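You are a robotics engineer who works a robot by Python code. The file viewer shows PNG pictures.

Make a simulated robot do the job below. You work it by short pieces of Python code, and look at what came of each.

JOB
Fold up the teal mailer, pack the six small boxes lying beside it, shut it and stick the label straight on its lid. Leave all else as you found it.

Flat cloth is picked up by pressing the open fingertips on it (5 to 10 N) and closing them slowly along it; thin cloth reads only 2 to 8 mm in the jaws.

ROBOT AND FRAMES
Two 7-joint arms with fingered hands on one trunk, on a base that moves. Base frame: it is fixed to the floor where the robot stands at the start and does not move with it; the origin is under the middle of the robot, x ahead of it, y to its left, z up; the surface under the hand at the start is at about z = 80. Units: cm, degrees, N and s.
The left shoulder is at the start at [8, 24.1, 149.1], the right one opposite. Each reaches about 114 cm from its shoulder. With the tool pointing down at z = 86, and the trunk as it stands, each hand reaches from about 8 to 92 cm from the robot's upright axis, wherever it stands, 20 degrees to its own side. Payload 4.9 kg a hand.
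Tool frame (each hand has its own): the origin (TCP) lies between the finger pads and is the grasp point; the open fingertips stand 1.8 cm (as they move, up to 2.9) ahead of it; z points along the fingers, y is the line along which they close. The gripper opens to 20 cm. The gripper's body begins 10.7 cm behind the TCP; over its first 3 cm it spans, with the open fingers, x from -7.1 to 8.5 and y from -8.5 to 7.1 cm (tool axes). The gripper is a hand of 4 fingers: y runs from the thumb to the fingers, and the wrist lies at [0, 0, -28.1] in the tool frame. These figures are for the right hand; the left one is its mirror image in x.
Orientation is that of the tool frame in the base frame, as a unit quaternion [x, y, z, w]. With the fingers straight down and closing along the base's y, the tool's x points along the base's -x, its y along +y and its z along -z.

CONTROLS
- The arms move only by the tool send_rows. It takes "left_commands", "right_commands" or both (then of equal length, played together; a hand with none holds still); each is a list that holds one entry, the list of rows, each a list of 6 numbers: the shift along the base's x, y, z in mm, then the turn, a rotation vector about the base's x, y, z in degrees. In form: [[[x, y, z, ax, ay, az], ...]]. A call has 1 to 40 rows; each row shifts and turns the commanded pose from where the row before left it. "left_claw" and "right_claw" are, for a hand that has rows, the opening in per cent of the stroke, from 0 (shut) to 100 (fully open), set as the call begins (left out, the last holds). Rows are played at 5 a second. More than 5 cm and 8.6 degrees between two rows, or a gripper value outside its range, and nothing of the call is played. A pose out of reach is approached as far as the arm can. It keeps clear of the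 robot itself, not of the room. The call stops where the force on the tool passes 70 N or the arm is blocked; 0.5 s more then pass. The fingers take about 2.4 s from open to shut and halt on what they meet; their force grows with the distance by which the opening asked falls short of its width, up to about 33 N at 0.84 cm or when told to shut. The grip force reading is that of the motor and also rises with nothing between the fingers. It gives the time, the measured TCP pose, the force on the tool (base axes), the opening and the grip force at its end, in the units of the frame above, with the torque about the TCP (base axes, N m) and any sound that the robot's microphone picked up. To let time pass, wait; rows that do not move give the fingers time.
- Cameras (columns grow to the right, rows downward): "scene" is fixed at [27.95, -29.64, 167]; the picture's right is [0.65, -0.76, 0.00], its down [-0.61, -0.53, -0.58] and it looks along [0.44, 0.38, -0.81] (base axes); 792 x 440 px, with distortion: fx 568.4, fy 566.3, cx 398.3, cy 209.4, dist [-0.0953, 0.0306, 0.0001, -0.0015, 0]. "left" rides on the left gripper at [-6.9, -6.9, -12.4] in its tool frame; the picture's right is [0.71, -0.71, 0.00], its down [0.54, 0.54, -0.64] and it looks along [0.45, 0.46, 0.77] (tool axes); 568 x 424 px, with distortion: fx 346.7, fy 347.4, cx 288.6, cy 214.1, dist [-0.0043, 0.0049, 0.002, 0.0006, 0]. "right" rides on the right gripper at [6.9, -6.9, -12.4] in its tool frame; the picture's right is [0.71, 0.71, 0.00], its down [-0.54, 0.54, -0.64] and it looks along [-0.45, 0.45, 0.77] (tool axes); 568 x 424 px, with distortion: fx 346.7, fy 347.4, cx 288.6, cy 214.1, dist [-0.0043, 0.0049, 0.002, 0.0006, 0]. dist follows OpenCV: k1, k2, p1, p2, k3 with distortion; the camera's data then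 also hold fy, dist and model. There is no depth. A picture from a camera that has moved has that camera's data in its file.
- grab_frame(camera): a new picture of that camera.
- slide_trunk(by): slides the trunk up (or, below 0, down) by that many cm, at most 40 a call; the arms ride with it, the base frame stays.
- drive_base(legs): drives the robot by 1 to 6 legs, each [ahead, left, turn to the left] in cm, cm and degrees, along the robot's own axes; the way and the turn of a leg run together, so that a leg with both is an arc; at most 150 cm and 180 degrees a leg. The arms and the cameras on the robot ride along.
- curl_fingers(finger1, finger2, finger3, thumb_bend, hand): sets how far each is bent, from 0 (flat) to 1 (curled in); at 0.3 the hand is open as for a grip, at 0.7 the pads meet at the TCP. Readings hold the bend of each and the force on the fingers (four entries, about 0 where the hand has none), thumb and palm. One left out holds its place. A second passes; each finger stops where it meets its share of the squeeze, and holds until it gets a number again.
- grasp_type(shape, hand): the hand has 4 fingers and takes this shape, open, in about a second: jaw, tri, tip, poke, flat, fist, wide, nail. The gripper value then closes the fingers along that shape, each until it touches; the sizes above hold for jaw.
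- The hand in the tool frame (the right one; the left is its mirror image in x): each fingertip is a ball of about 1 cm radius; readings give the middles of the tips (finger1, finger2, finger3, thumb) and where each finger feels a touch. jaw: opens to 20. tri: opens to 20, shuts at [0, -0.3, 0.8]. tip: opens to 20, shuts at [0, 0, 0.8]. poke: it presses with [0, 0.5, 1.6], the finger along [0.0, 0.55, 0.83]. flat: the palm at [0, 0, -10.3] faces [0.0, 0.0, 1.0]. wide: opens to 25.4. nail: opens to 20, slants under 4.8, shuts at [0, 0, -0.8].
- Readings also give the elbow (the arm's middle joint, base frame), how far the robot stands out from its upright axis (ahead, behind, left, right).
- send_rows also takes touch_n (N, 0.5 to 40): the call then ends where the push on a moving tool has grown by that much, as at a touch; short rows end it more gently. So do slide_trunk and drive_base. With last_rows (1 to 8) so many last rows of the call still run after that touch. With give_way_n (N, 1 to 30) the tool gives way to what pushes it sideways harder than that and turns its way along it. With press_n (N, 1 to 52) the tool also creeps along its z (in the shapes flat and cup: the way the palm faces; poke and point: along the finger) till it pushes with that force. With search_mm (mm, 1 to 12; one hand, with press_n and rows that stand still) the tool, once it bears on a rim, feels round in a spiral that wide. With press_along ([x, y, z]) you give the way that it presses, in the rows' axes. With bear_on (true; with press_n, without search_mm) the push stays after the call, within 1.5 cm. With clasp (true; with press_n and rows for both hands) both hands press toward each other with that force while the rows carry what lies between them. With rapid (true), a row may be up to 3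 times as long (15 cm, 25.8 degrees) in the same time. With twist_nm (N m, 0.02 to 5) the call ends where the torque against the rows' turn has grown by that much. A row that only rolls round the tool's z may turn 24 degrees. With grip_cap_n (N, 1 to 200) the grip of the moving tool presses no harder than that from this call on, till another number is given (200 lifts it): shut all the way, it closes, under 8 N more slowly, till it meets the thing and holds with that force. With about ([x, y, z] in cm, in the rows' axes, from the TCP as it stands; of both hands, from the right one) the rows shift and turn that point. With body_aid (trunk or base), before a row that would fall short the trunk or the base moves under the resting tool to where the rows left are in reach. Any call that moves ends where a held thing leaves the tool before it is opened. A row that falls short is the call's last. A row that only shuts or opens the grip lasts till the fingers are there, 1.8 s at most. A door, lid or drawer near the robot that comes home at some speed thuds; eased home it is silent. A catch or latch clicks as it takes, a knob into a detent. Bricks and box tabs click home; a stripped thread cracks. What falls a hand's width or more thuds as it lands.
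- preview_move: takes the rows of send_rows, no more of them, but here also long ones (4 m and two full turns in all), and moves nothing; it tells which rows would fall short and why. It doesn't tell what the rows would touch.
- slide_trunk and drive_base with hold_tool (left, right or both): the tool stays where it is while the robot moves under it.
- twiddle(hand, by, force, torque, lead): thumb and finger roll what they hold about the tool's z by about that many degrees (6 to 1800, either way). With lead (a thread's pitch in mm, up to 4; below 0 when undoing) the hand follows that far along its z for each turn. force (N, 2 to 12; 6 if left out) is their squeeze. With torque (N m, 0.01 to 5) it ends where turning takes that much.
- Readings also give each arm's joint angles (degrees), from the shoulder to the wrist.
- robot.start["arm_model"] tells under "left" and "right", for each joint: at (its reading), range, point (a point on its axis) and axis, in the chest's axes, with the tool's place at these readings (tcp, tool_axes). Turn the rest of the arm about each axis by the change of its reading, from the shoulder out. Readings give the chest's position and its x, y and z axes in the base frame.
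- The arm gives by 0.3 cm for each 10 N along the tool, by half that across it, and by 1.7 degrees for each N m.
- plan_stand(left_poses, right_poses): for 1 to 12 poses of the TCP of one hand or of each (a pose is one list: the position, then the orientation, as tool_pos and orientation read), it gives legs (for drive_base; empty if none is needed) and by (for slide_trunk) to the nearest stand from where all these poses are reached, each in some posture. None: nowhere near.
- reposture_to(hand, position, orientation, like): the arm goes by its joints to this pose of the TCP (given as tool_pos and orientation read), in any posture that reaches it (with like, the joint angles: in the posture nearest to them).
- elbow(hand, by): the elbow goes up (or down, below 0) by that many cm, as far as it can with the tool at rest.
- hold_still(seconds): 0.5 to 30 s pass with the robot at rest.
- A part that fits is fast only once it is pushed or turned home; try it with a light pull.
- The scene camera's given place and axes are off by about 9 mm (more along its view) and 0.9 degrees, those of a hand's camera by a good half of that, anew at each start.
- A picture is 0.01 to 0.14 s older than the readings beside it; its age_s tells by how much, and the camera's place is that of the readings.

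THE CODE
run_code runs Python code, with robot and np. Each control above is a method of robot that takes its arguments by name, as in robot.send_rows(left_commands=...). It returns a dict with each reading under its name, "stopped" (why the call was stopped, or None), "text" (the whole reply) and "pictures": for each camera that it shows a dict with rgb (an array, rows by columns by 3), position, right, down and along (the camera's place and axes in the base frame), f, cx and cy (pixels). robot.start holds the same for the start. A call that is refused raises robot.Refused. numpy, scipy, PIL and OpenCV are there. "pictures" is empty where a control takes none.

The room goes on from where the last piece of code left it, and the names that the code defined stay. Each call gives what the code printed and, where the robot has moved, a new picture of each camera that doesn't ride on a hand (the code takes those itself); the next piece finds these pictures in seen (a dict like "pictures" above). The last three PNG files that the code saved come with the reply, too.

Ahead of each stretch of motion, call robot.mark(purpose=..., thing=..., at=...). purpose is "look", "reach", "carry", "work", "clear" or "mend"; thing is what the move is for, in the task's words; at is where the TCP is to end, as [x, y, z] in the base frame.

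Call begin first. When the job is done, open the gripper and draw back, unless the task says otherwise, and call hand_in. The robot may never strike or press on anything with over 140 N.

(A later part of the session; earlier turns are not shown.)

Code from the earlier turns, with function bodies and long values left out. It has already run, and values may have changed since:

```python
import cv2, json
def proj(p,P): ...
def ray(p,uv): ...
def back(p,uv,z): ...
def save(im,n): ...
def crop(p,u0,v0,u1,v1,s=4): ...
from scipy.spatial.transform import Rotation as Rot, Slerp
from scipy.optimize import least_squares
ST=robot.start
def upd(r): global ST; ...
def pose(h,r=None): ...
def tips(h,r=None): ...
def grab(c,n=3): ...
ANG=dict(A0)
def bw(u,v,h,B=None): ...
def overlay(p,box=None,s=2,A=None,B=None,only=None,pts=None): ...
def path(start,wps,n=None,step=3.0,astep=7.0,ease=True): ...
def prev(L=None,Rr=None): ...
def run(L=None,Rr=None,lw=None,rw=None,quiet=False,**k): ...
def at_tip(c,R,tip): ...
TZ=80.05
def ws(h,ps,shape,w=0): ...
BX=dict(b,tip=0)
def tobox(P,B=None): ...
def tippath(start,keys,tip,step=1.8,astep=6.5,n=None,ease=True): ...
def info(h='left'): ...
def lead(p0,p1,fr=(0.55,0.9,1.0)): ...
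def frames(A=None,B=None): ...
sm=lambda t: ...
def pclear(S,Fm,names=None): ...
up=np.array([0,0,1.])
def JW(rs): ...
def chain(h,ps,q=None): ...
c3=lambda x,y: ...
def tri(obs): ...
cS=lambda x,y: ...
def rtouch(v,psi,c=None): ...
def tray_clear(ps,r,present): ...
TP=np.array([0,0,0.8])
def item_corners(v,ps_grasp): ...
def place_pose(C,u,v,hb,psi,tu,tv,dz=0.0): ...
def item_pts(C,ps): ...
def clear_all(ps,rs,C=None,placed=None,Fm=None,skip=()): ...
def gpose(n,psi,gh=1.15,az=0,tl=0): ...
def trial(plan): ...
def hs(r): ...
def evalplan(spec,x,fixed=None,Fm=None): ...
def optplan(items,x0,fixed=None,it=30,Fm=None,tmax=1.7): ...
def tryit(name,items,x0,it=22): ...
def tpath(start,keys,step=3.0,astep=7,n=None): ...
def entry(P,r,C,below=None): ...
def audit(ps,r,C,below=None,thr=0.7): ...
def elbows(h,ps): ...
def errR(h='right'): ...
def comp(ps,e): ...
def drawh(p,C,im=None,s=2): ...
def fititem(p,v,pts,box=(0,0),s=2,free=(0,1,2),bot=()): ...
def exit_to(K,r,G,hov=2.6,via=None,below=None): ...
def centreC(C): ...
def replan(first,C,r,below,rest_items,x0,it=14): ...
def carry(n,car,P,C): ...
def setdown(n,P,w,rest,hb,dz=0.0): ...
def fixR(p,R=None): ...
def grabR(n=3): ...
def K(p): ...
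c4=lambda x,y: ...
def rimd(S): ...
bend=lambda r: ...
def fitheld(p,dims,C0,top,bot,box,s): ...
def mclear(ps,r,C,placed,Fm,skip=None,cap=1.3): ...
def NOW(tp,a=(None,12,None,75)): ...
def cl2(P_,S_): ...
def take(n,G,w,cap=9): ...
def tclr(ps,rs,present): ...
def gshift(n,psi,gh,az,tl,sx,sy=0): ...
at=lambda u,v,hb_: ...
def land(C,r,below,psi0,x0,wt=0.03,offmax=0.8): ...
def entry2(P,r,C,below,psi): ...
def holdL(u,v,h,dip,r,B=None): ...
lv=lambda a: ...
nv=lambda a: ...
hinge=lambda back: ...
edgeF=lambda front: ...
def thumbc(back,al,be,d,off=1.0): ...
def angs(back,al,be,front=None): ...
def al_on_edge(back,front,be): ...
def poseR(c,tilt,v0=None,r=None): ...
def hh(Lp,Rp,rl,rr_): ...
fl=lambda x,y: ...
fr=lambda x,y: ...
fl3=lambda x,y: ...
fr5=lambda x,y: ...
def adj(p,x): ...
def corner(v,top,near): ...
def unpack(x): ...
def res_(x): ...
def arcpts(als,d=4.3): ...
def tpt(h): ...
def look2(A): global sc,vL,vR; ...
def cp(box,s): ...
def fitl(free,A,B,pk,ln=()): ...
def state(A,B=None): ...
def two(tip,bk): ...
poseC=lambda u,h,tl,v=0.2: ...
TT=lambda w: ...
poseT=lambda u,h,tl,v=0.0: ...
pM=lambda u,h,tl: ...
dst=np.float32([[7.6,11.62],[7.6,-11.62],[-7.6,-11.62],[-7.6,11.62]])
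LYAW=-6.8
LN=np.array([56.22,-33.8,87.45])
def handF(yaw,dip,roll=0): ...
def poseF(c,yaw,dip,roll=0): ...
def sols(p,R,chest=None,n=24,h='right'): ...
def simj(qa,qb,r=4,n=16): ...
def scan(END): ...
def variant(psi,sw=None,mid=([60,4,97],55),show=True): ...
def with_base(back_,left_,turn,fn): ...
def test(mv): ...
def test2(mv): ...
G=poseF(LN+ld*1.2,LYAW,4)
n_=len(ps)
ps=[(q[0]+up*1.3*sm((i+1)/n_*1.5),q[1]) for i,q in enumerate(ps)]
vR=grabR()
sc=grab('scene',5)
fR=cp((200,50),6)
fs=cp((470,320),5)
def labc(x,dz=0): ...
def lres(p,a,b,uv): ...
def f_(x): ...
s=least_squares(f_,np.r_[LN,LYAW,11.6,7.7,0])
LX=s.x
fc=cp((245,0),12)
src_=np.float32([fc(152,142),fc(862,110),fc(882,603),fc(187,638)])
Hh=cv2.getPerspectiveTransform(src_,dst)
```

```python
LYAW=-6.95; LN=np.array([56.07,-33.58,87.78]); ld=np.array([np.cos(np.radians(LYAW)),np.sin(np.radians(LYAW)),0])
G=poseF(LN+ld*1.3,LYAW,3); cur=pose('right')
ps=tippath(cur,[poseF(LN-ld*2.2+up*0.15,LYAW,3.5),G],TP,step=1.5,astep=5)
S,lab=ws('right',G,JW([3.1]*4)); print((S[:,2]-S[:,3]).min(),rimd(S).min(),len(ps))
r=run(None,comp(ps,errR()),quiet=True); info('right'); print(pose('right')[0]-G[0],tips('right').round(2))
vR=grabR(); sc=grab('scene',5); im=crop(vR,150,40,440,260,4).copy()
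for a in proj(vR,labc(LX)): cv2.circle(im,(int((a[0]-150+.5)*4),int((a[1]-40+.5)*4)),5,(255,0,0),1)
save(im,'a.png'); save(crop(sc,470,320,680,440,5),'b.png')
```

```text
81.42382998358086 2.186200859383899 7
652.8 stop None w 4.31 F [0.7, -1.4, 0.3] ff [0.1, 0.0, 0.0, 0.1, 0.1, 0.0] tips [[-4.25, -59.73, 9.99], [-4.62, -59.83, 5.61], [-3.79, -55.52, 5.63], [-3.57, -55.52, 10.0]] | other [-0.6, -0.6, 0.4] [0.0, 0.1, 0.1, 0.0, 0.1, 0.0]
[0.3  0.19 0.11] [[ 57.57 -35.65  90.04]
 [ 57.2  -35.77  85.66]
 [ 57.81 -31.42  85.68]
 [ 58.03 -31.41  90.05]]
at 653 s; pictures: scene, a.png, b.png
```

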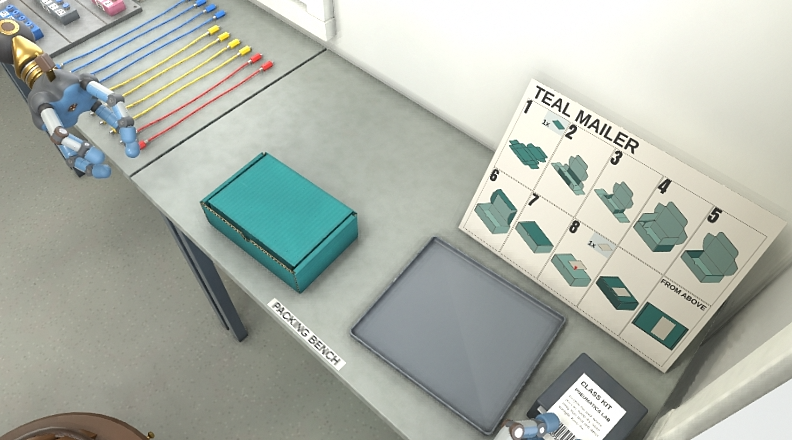

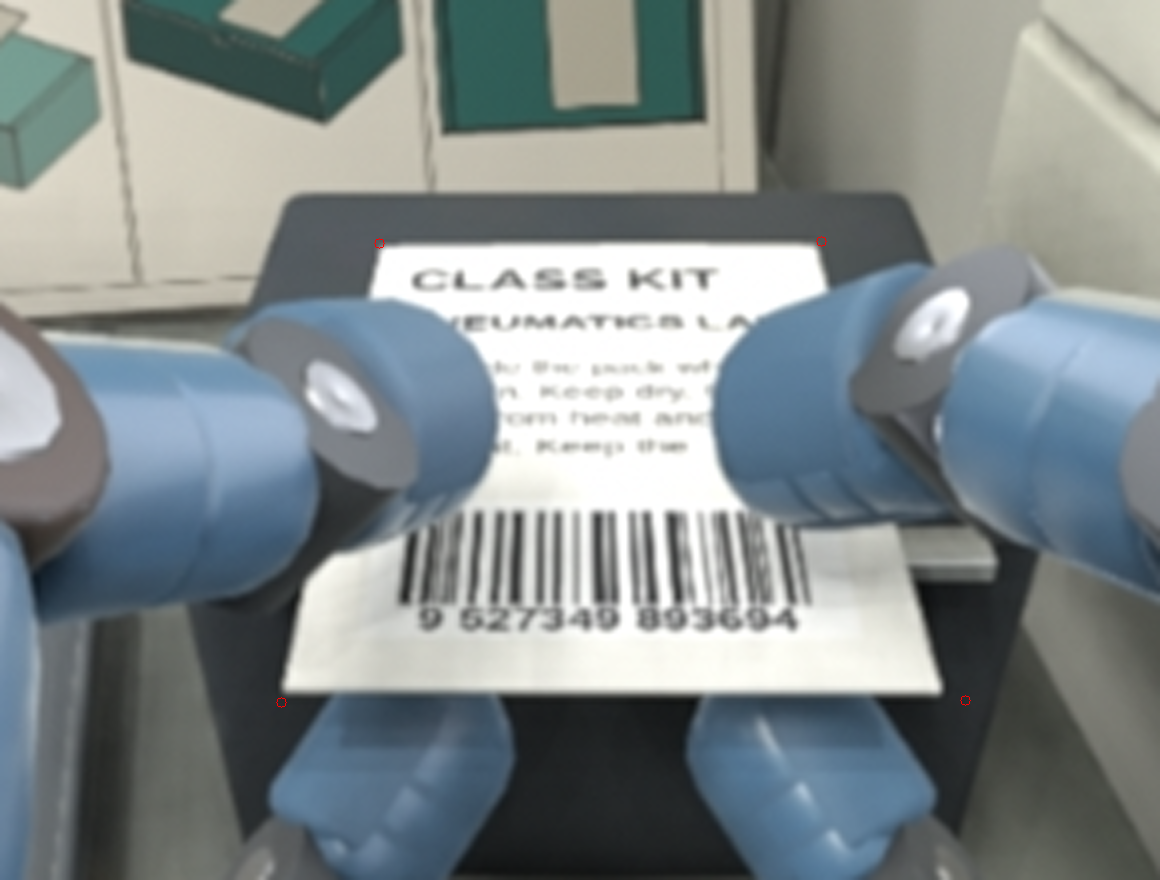

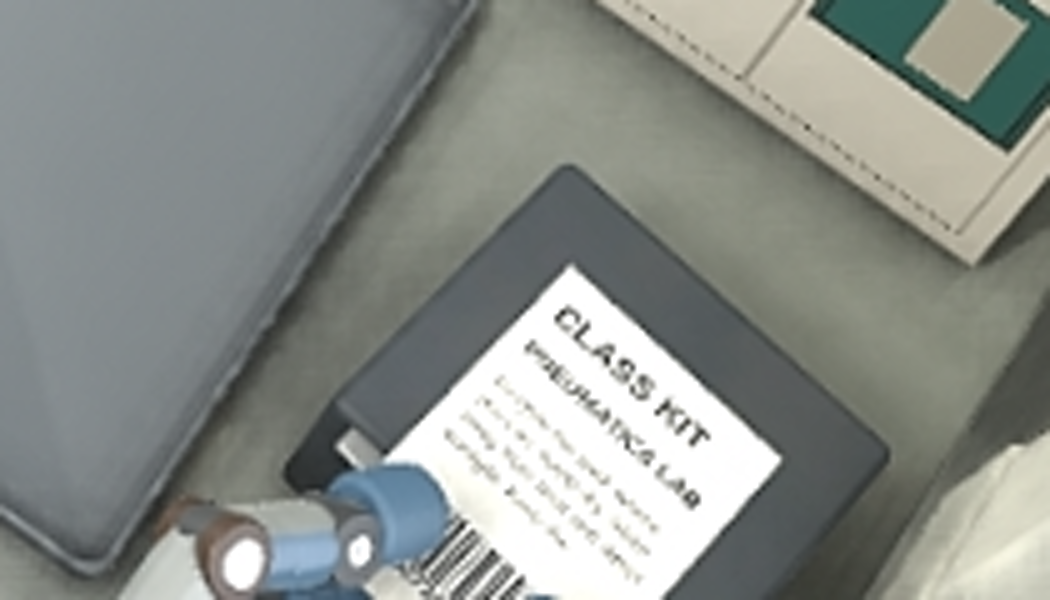

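```python
fR=cp((150,40),4); ps_=pose('right')
for W_ in (7.4,7.55):
    def f_(x):
        Q=labc(np.r_[x[:4],11.47,W_],x[4]); return np.concatenate([proj(vR,Q[0])[0]-fR(380,244),proj(vR,Q[1])[0]-fR(818,243),proj(vR,Q[2])[0]-fR(943,693),proj(vR,Q[3])[0]-fR(283,692),[x[4]*3]])
    s=least_squares(f_,np.r_[LN,LYAW,0]); Q=labc(np.r_[s.x[:4],11.47,W_],s.x[4]); print(W_,s.x.round(2),s.fun.round(1),'near z',Q[2,2].round(2),'tips past edge',((tips('right').mean(0)-s.x[:3])@ld).round(2),'tips z',tips('right')[:,2].mean().round(2))
```

```text
7.4 [ 56.27 -33.48  87.83  -7.42   0.06] [ 1.1 -0.2 -1.2 -0.1  0.4  0.2 -0.3  0.   0.2] near z 87.89 tips past edge 1.38 tips z 87.86
7.55 [ 56.51 -33.52  87.71  -7.4   -0.05] [ 0.7 -0.1 -0.7 -0.   0.2  0.1 -0.2 -0.  -0.1] near z 87.66 tips past edge 1.14 tips z 87.86
at 653 s; pictures: none, as the robot has not moved
```

```python
r=upd(robot.send_rows(right_commands=[[[0]*6]*6],right_claw=0,grip_cap_n=12)); info('right'); print(ST['right_fingertips'],ST.get('right_touch'),ST['right_grasp_force'])
vR=grabR(); sc=grab('scene',5); save(crop(vR,150,40,440,260,4),'a.png'); save(crop(sc,470,320,680,440,5),'b.png')
```

```text
655.4 stop None w 0.0 F [-2.0, -1.4, 1.0] ff [12.8, 11.4, 8.9, 0.0, 12.4, 0.0] tips [[-4.11, -58.6, 8.51], [-4.13, -58.42, 7.05], [-4.0, -56.81, 6.92], [-3.78, -57.04, 8.44]] | other [0.6, 0.0, 0.6] [0.1, 0.0, 0.0, 0.1, 0.0, 0.0]
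[[1.14, 0.11, 0.88], [-0.02, 1.02, 0.91], [-1.25, -0.02, 0.77], [-0.03, -0.97, 0.94]] [[0.45, 0.09, 0.87], [0.14, 0.51, 0.96], [-0.57, -0.12, 0.9], [0.03, -0.53, 0.93]] 8.7
at 655 s; pictures: scene, a.png, b.png
```

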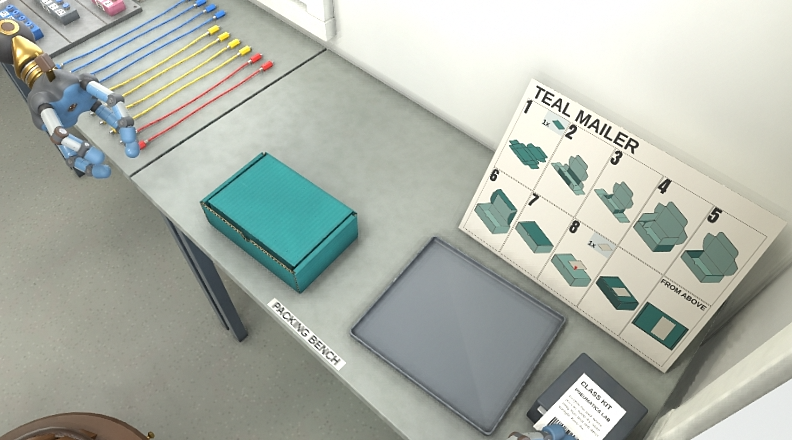

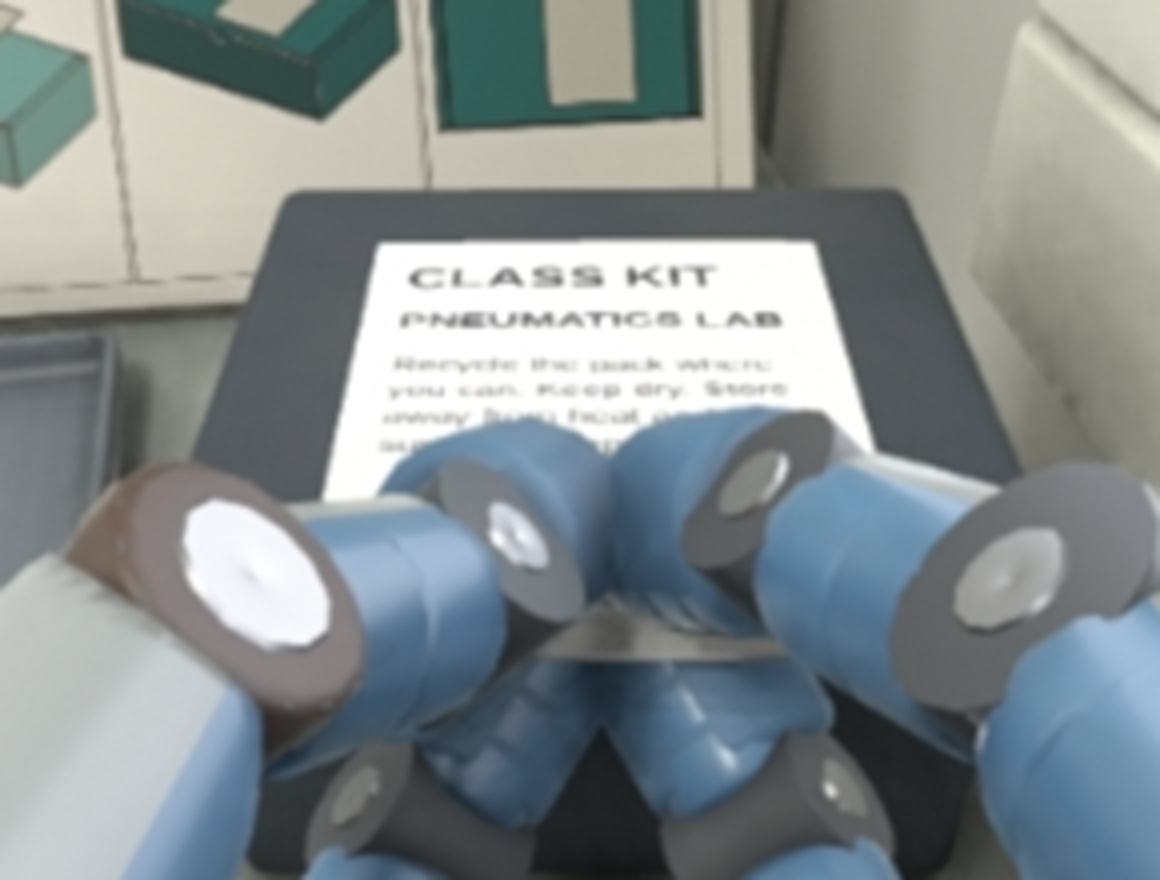

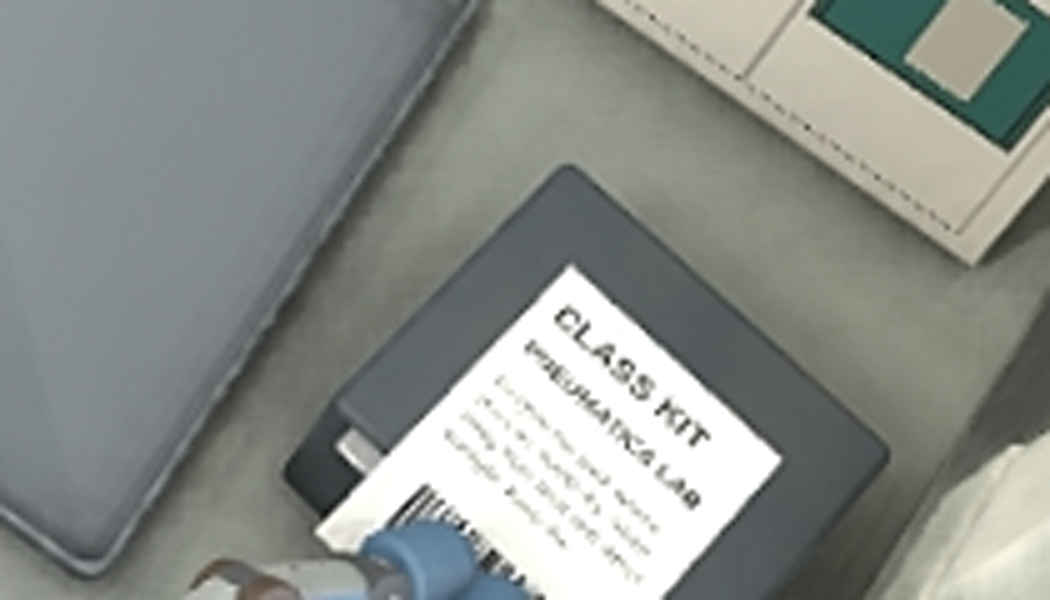

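```python
cur=pose('right'); c0=cur[0]+cur[1].apply(TP)
keys=[poseF(c0+ld*0.45+up*1.5,LYAW,11),poseF(c0+ld*1.1+up*3.6,LYAW,20),poseF(c0+ld*1.8+up*6.0,LYAW,24)]
ps=tippath(cur,keys,TP,step=0.7,astep=3.5)
robot.mark(purpose='work',thing='label (peel it off the dispenser)',at=[round(float(x),1) for x in keys[-1][0]])
r=run(None,comp(ps,errR()),quiet=True,touch_n=6); info('right'); print(r['stopped'],(pose('right')[0]+pose('right')[1].apply(TP)-c0).round(2),ST['right_fingertips'],ST['right_joint angles'])
vR=grabR(); sc=grab('scene',5); save(crop(vR,150,40,440,260,4),'a.png'); save(crop(sc,470,320,680,440,5),'b.png')
```

```text
658.7 stop None w 0.0 F [-0.7, 0.8, 0.3] ff [13.2, 11.9, 9.5, 0.1, 13.0, 0.1] tips [[-1.84, -58.94, 14.53], [-2.4, -58.75, 13.16], [-2.31, -57.14, 13.09], [-1.58, -57.46, 14.43]] | other [0.6, -0.2, -1.2] [0.0, 0.0, 0.0, 0.0, 0.0, 0.0]
None [ 2.   -0.28  6.09] [[1.1, 0.03, 0.9], [-0.02, 1.02, 0.91], [-1.25, -0.02, 0.77], [-0.03, -0.97, 0.94]] [82.3, 18.7, -49.5, 80.4, 57.6, -37.0, 86.4]
at 659 s; pictures: scene, a.png, b.png
```

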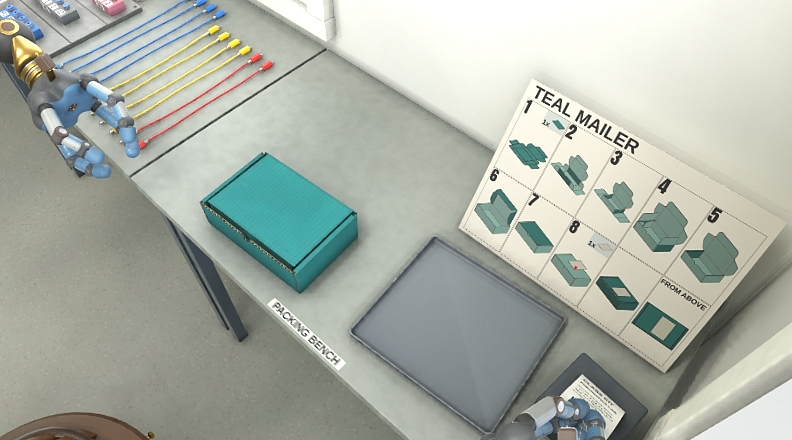

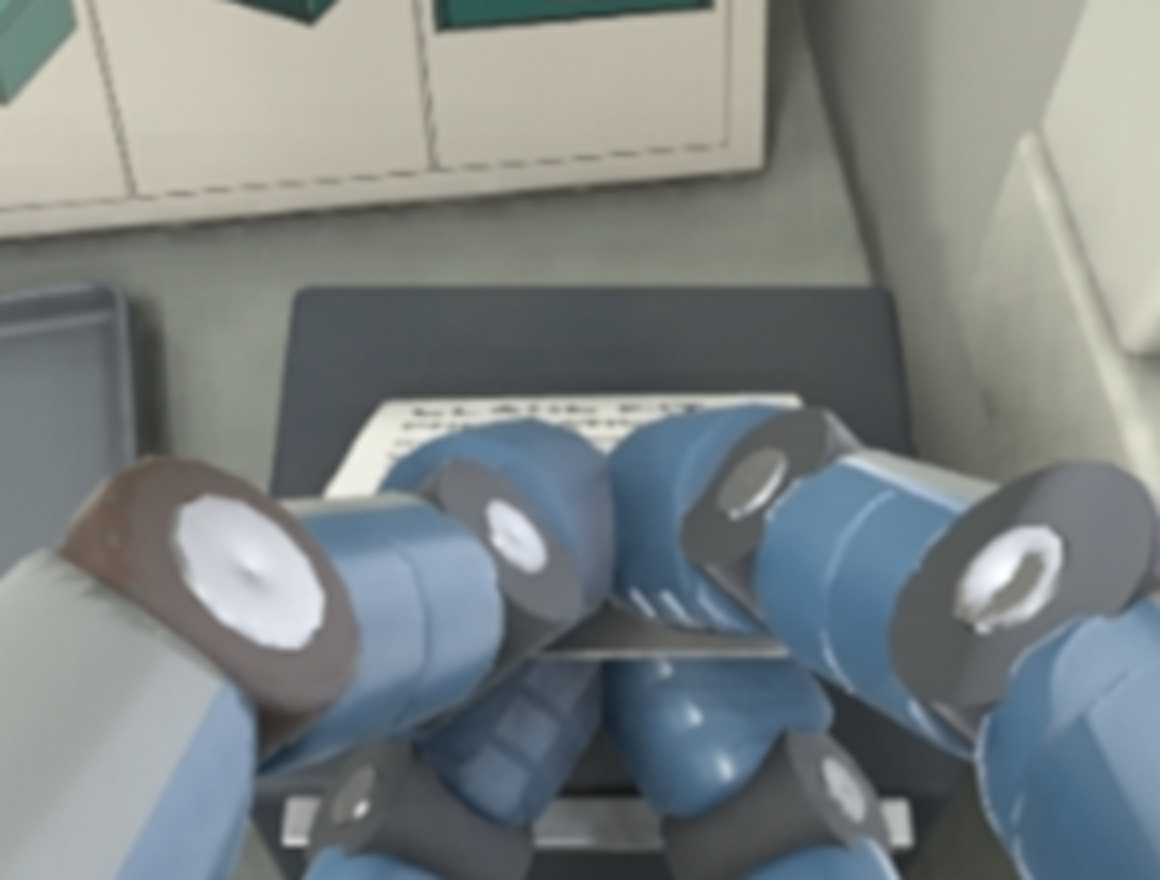

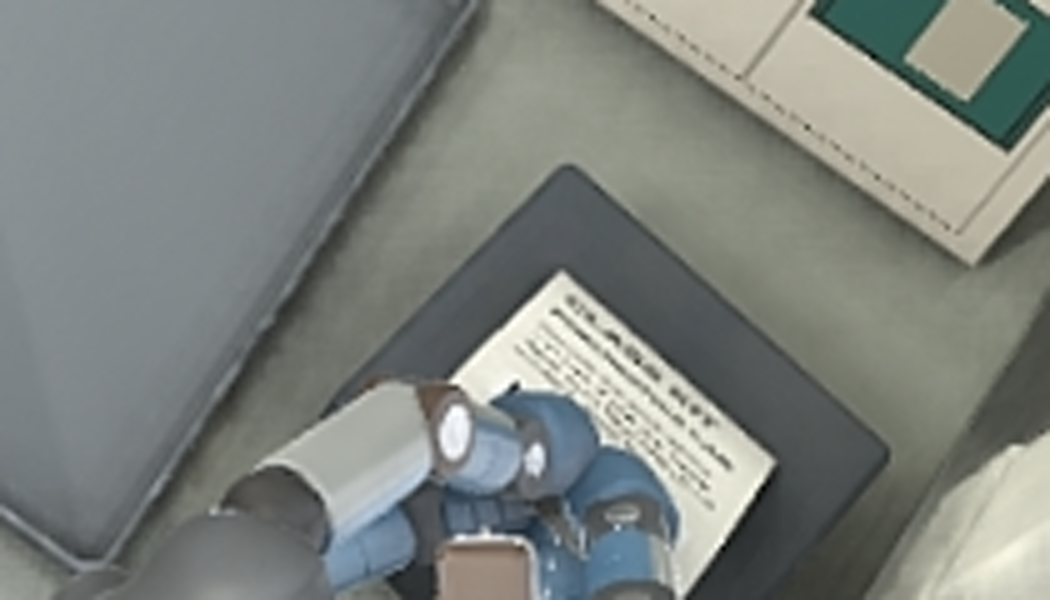

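```python
ANG.update(angs(86.5,0.3,88)); cur=pose('right'); c0=cur[0]+cur[1].apply(TP); BY=BX['yaw']
HOV=poseF(bw(-3.2,-2.05,16.3),BY,14)
keys=[poseF(c0+ld*0.4+up*2.8,LYAW,22),poseF(c0+np.array([-1.5,6,5.0]),-6,17),poseF([55.5,0,98.5],-1,14),HOV]
psR=tippath(cur,keys,TP,step=3.0,astep=6); c_=chain('right',psR); print(len(psR),[(c[0].round(0).tolist(),round(c[1],1),c[2].round(0).tolist()) for c in c_[::7]+[c_[-1]]])
def pinL(u,v,h,dip,r):
    "middle between the two lower fingertips at (u,v,h)"
    R=holdL(0,0,0,dip,r)[1]; return at_tip(bw(u,v,h),R,np.array([r/2,r/2,0.8]))
RL=2.0; RDY=pinL(3.8,4.5,11.0,48,RL); PIN=pinL(3.8,-2.05,7.95,50,RL); curL=pose('left'); print(tobox(curL[0]),tobox(RDY[0]))
psL=path(curL,[(0.5*(curL[0]+RDY[0])+np.array([2,1,1.5]),Slerp([0,1],Rot.concatenate([curL[1],RDY[1]]))(.5)),RDY],n=len(psR))
print('L-R',min(hh(a,b,3,1.2)[0] for a,b in zip(psL,psR)),hh(PIN,poseF(bw(-3.2,-2.05,9.7),BY,24),RL,3))
for q in psL[::4]+[PIN]:
    S,lab=ws('left',q,JW([RL]*4)); d=pclear(S,frames()); k=min(d,key=lambda k:d[k].min()); print(k,lab[d[k].argmin()],round(d[k].min(),2),round((S[:,2]-S[:,3]).min()-TZ,1))
pv=prev(psL+path(RDY,[PIN],n=4),psR+path(HOV,[poseF(bw(-3.2,-2.05,9.7),BY,24)],n=4))
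```

```text
24 [([82.0, 19.0, -49.0, 82.0, 56.0, -37.0, 88.0], np.float64(0.0), [-1.0, -7.0, 108.0]), ([87.0, -5.0, -49.0, 102.0, 51.0, -43.0, 78.0], np.float64(0.0), [-3.0, 10.0, 104.0]), ([80.0, -24.0, -46.0, 111.0, 47.0, -40.0, 67.0], np.float64(0.0), [-6.0, 25.0, 107.0]), ([73.0, -36.0, -51.0, 108.0, 43.0, -28.0, 60.0], np.float64(0.0), [-10.0, 33.0, 111.0]), ([72.0, -37.0, -53.0, 106.0, 43.0, -25.0, 59.0], np.float64(0.0), [-11.0, 34.0, 112.0])]
[-12.07  27.96  12.45] [ 3.8   3.98 12.54]
L-R 2.8 (np.float64(1.4), 'f4.1', 'f1.2')
sL f1.2 15.22 9.2
r1L f1.2 12.21 10.2
r1L f2.2 9.11 10.8
r1L f3.2 6.17 11.1
sL f3.2 4.25 11.0
lid f3.2 3.65 10.4
lid f3.2 0.11 6.9
every row is in reach
left fingertips at the last pose, as now bent (base frame): [[65.7, 19.3, 90.7], [65.5, 23.6, 87.1], [59.8, 23.3, 87.1], [60.0, 18.9, 90.8]]
right fingertips at the last pose, as now bent (base frame): [[56.2, 21.2, 90.5], [55.6, 21.1, 89.1], [55.4, 22.7, 89.1], [56.1, 22.6, 90.4]]
at 659 s; pictures: scene
```

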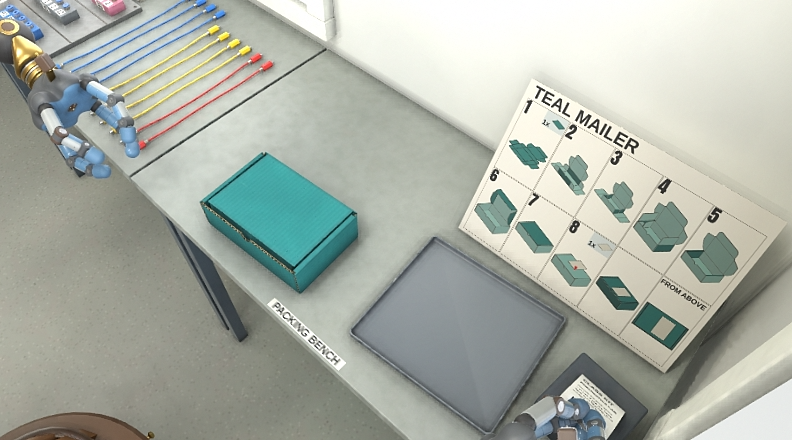

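```python
RDY=pinL(4.1,6.0,11.0,48,RL)
psL=path(curL,[(0.5*(curL[0]+RDY[0])+np.array([2,1,1.5]),Slerp([0,1],Rot.concatenate([curL[1],RDY[1]]))(.5)),RDY],n=len(psR)+1)
psR=[lead(cur,psR[0],(0.45,))[0]]+psR
robot.mark(purpose='carry',thing='label',at=[round(float(x),1) for x in poseF(bw(-3.2,-2.05,9.7),BY,24)[0]])
r=run(psL,psR,lw=2*(RL-1),quiet=True); info('right'); info('left'); print(ST['right_joint angles'],ST['right_elbow'],pose('right')[0]-HOV[0])
on=['lid','front','sL','sR']; vL=grab('left',3); vR=grabR(); sc=grab('scene',5)
TGT=np.array([bw(u,v,6.8) for u,v in[(6.35,1.73),(6.35,-5.83),(-5.15,-5.83),(-5.15,1.73)]])
def look3():
    global vL,vR,sc
    vL=grab('left',3); vR=grabR(); sc=grab('scene',5)
    save(overlay(vL,None,2,only=on,pts=TGT),'a.png'); save(overlay(vR,None,2,only=on,pts=TGT),'b.png'); save(overlay(sc,(150,120,380,310),5,only=on,pts=TGT),'c.png')
look3()
```

```text
664.6 stop None w 0.0 F [-0.2, 0.3, -0.2] ff [13.9, 12.2, 8.3, 0.0, 0.0, 0.0] tips [[-2.82, -3.14, 17.07], [-3.15, -3.12, 15.63], [-3.33, -1.44, 15.52], [-2.8, -1.63, 16.97]] | other [-0.1, -0.4, -0.2] [0.0, 0.0, 0.0, 0.0, 0.1, 0.1]
664.6 stop None w 1.95 F [-0.1, -0.4, -0.2] ff [0.0, 0.0, 0.0, 0.0, 0.1, 0.1] tips [[5.52, 4.02, 12.97], [5.46, 6.03, 11.0], [2.86, 6.07, 11.01], [2.72, 4.01, 12.85]] | other [-0.2, 0.3, -0.2] [13.9, 12.2, 8.3, 0.0, 0.0, 0.0]
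[72.6, -37.2, -52.0, 107.1, 44.9, -26.5, 56.9] [-10.62, 34.37, 112.15] [ 0.12 -0.28  0.06]
at 665 s; pictures: scene, a.png, b.png, c.png
```

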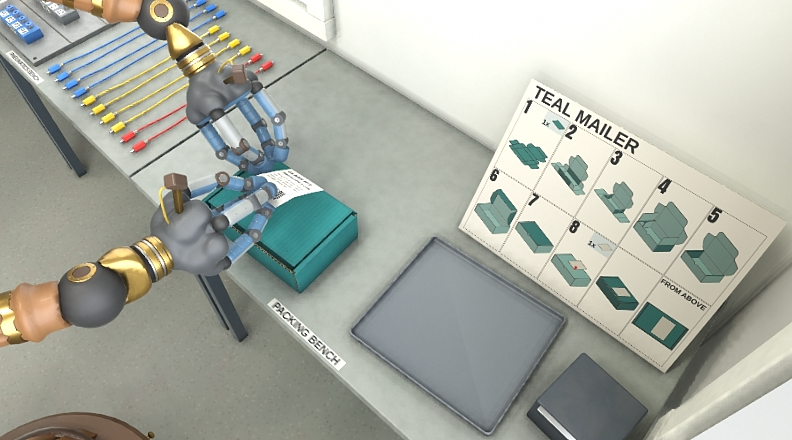

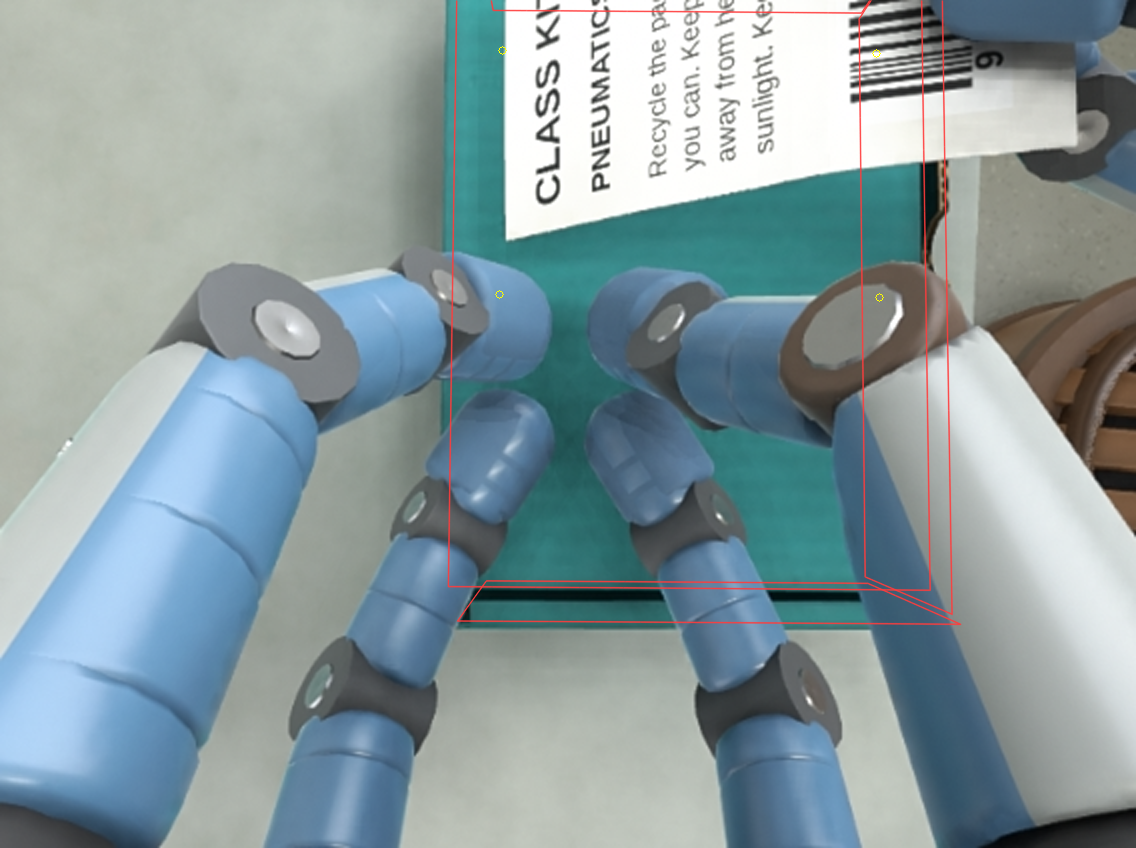

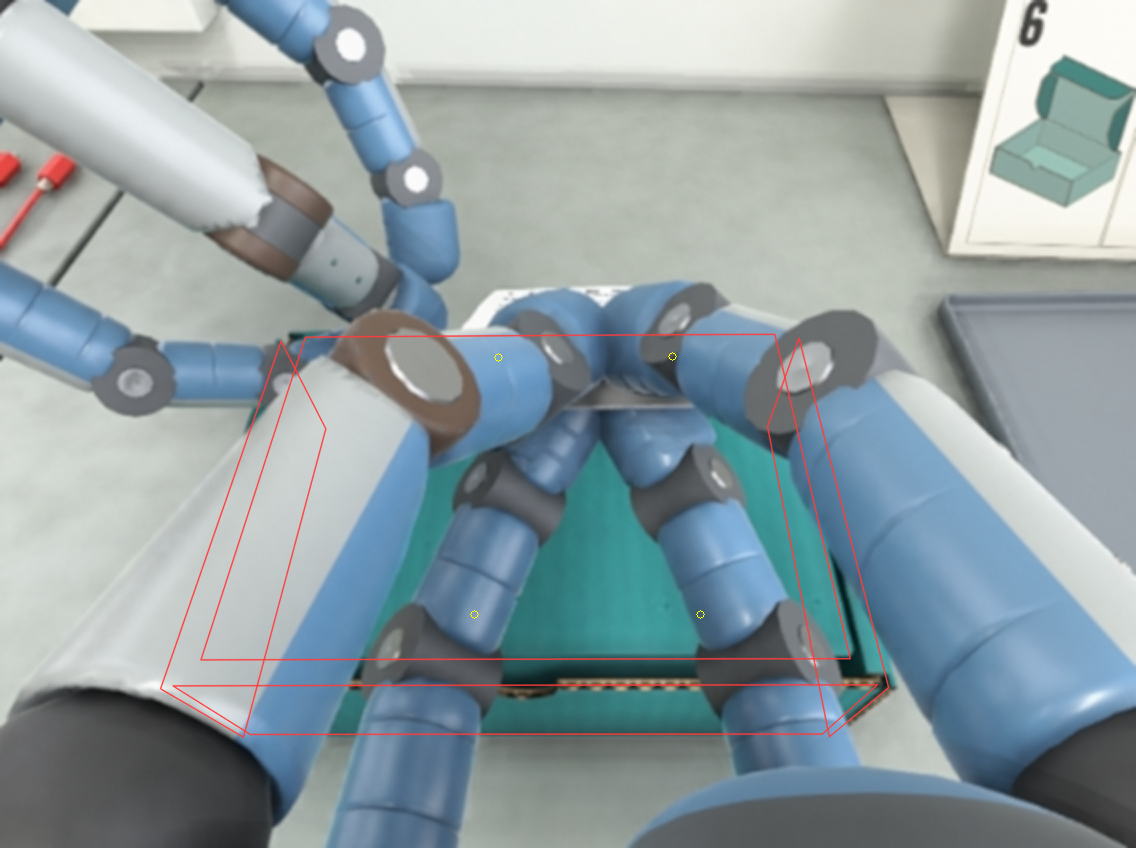

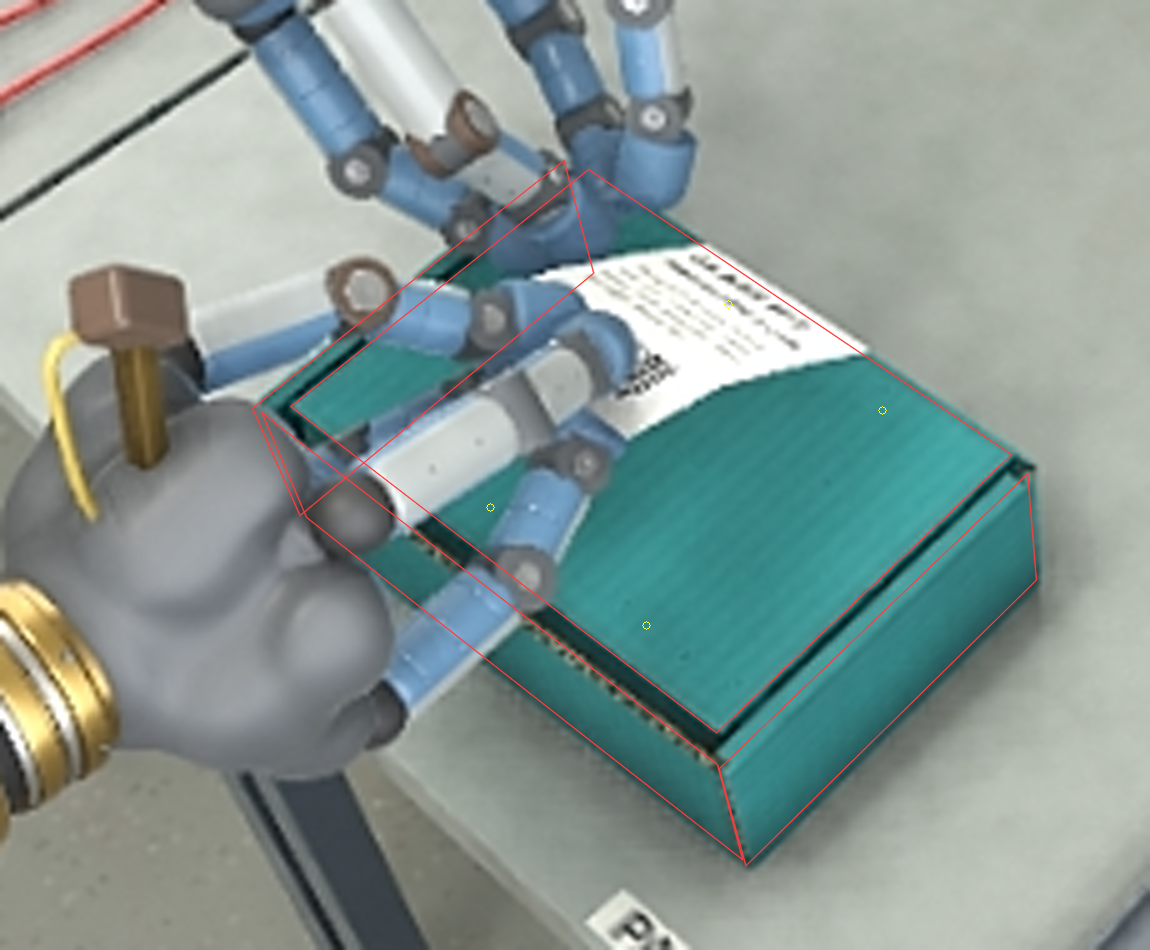

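```python
f2=cp((0,0),2); fs=cp((150,120),5)
FLc,res=tri([(vL,f2(506,241)),(sc,fs(708,243)),(vR,f2(497,291))]); print('far-left',tobox(FLc).round(2),res)
print('L+R',tobox(tri([(vL,f2(506,241)),(vR,f2(497,291))])[0]).round(2),'L+S',tobox(tri([(vL,f2(506,241)),(sc,fs(708,243))])[0]).round(2))
z=FLc[2]
def edge_dir(p,pts,z):
    Q=tobox(back(p,np.array(pts),z)); d=Q[-1]-Q[0]; return Q.round(2).tolist(),round(np.degrees(np.arctan2(d[1],d[0])),2)
def scanx(p,y,x0,x1,ch=0):
    row=p['rgb'][y-1:y+2,x0:x1,ch].astype(float).mean(0); g=np.abs(np.diff(row)); i=g.argmax(); w=g[max(i-1,0):i+2]; return (x0+0.5+(np.arange(max(i-1,0),max(i-1,0)+len(w))*w).sum()/w.sum(),y)
def linefit(p,pts,z):
    Q=tobox(back(p,np.array(pts),z)); c=Q.mean(0); U,S_,V=np.linalg.svd(Q[:,:2]-c[:2]); d=V[0]; a=np.degrees(np.arctan2(d[1],d[0])); return c.round(2),round((a+45)%90-45,2),round(S_[1]/len(Q)**.5,3)
print('L label far edge',linefit(vL,[scanx(vL,y,245,260) for y in range(4,116,6)],z))
print('L lid back edge',linefit(vL,[scanx(vL,y,214,230) for y in range(4,120,6)],TZ+6.7))
print('L label near edge',linefit(vL,[scanx(vL,y,530,546) for y in range(24,70,3)],TZ+16.0))
print('scene far edge',edge_dir(sc,[fs(708,243),fs(868,351)],z))
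print('R far edge',edge_dir(vR,[f2(497,291),f2(645,287)],z))
print('near-left (L, h 16)',tobox(back(vL,np.array([f2(1077,146)]),TZ+16.1)).round(2),'near-right (scene)',tobox(back(sc,np.array([fs(629,440)]),TZ+16.1)).round(2))
for nm,uv in [('k1',(655,210)),('k2',(822,173)),('k3',(965,155))]: print(nm,tobox(back(vL,np.array([f2(*uv)]),TZ+14)).round(2))
print(ST['right_fingertips'],ST['right_touch'],ST['right_grasp_force'])
save(crop(vR,220,125,380,215,7),'a.png')
```

```text
far-left [ 5.76  1.33 11.05] [[-1.0, -1.8], [-0.1, -0.2], [-0.7, 1.0]]
L+R [ 5.75  1.35 11.1 ] L+S [ 5.75  1.37 10.96]
L label far edge (array([ 5.78, -1.65, 11.05]), np.float64(0.72), np.float64(0.009))
L lid back edge (array([ 8.13, -3.61,  6.7 ]), np.float64(0.1), np.float64(0.008))
L label near edge (array([-4.52,  0.33, 16.  ]), np.float64(-2.19), np.float64(0.056))
scene far edge ([[5.74, 1.3, 11.05], [5.73, -6.25, 11.05]], np.float64(-90.08))
R far edge ([[5.87, 1.28, 11.05], [6.03, -4.33, 11.05]], np.float64(-88.3))
near-left (L, h 16) [[-4.43  1.29 16.1 ]] near-right (scene) [[-4.03 -6.02 16.1 ]]
k1 [[ 2.45  1.69 14.  ]]
k2 [[-0.88  0.92 14.  ]]
k3 [[-3.74  0.53 14.  ]]
[[1.1, 0.03, 0.9], [0.04, 1.06, 0.92], [-1.25, -0.02, 0.77], [-0.03, -0.97, 0.94]] [[0.48, -0.03, 0.98], [0.14, 0.51, 0.97], [-0.63, -0.09, 0.88], None] 8.4
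at 665 s; pictures: a.png
```

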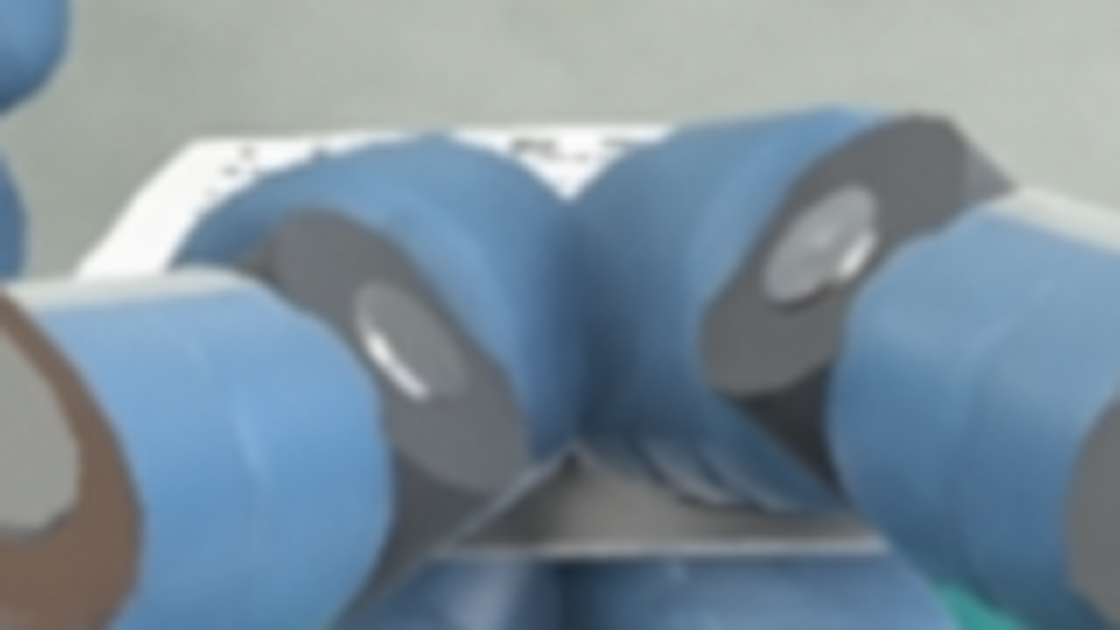

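```python
cur=pose('right'); c0=tobox(cur[0]+cur[1].apply(TP)); print(c0); YW=BY-0.4; VV=c0[1]+0.38
keys=[poseF(bw(-2.4,VV,13.0),YW,14.5),poseF(bw(-2.5,VV,11.7),YW,18),poseF(bw(-3.05,VV,10.0),YW,26)]
for r_ in (1.1,2.0,2.4):
    S,lab=ws('right',keys[-1],JW([r_]*4)); d=pclear(S,frames()); k=min(d,key=lambda k:d[k].min()); print(r_,k,lab[d[k].argmin()],round(d[k].min(),2),round((S[:,2]-S[:,3]).min()-TZ,1),hh(pinL(5.6,-2.05,7.95,50,RL),keys[-1],RL,r_))
ps=tippath(cur,keys,TP,step=0.9,astep=3.2); print(len(ps))
r=run(None,comp(ps,errR()),quiet=True); info('right')
look3()
```

```text
[-3.1  -2.34 16.36]
1.1 lid f2.1 0.75 7.6 (np.float64(3.4), 'f4.0', 'f1.1')
2.0 lid f2.1 0.24 7.1 (np.float64(3.2), 'f4.0', 'f1.1')
2.4 lid f2.1 0.01 6.8 (np.float64(3.0), 'f4.1', 'f1.2')
10
667.1 stop None w 0.0 F [0.2, 0.2, 0.2] ff [14.7, 12.2, 8.6, 0.0, 0.0, 0.0] tips [[-2.58, -2.59, 10.8], [-3.21, -2.57, 9.47], [-3.4, -0.89, 9.4], [-2.57, -1.09, 10.7]] | other [-0.7, 0.1, -0.9] [0.0, 0.0, 0.0, 0.0, 0.0, 0.0]
at 667 s; pictures: scene, a.png, b.png, c.png
```

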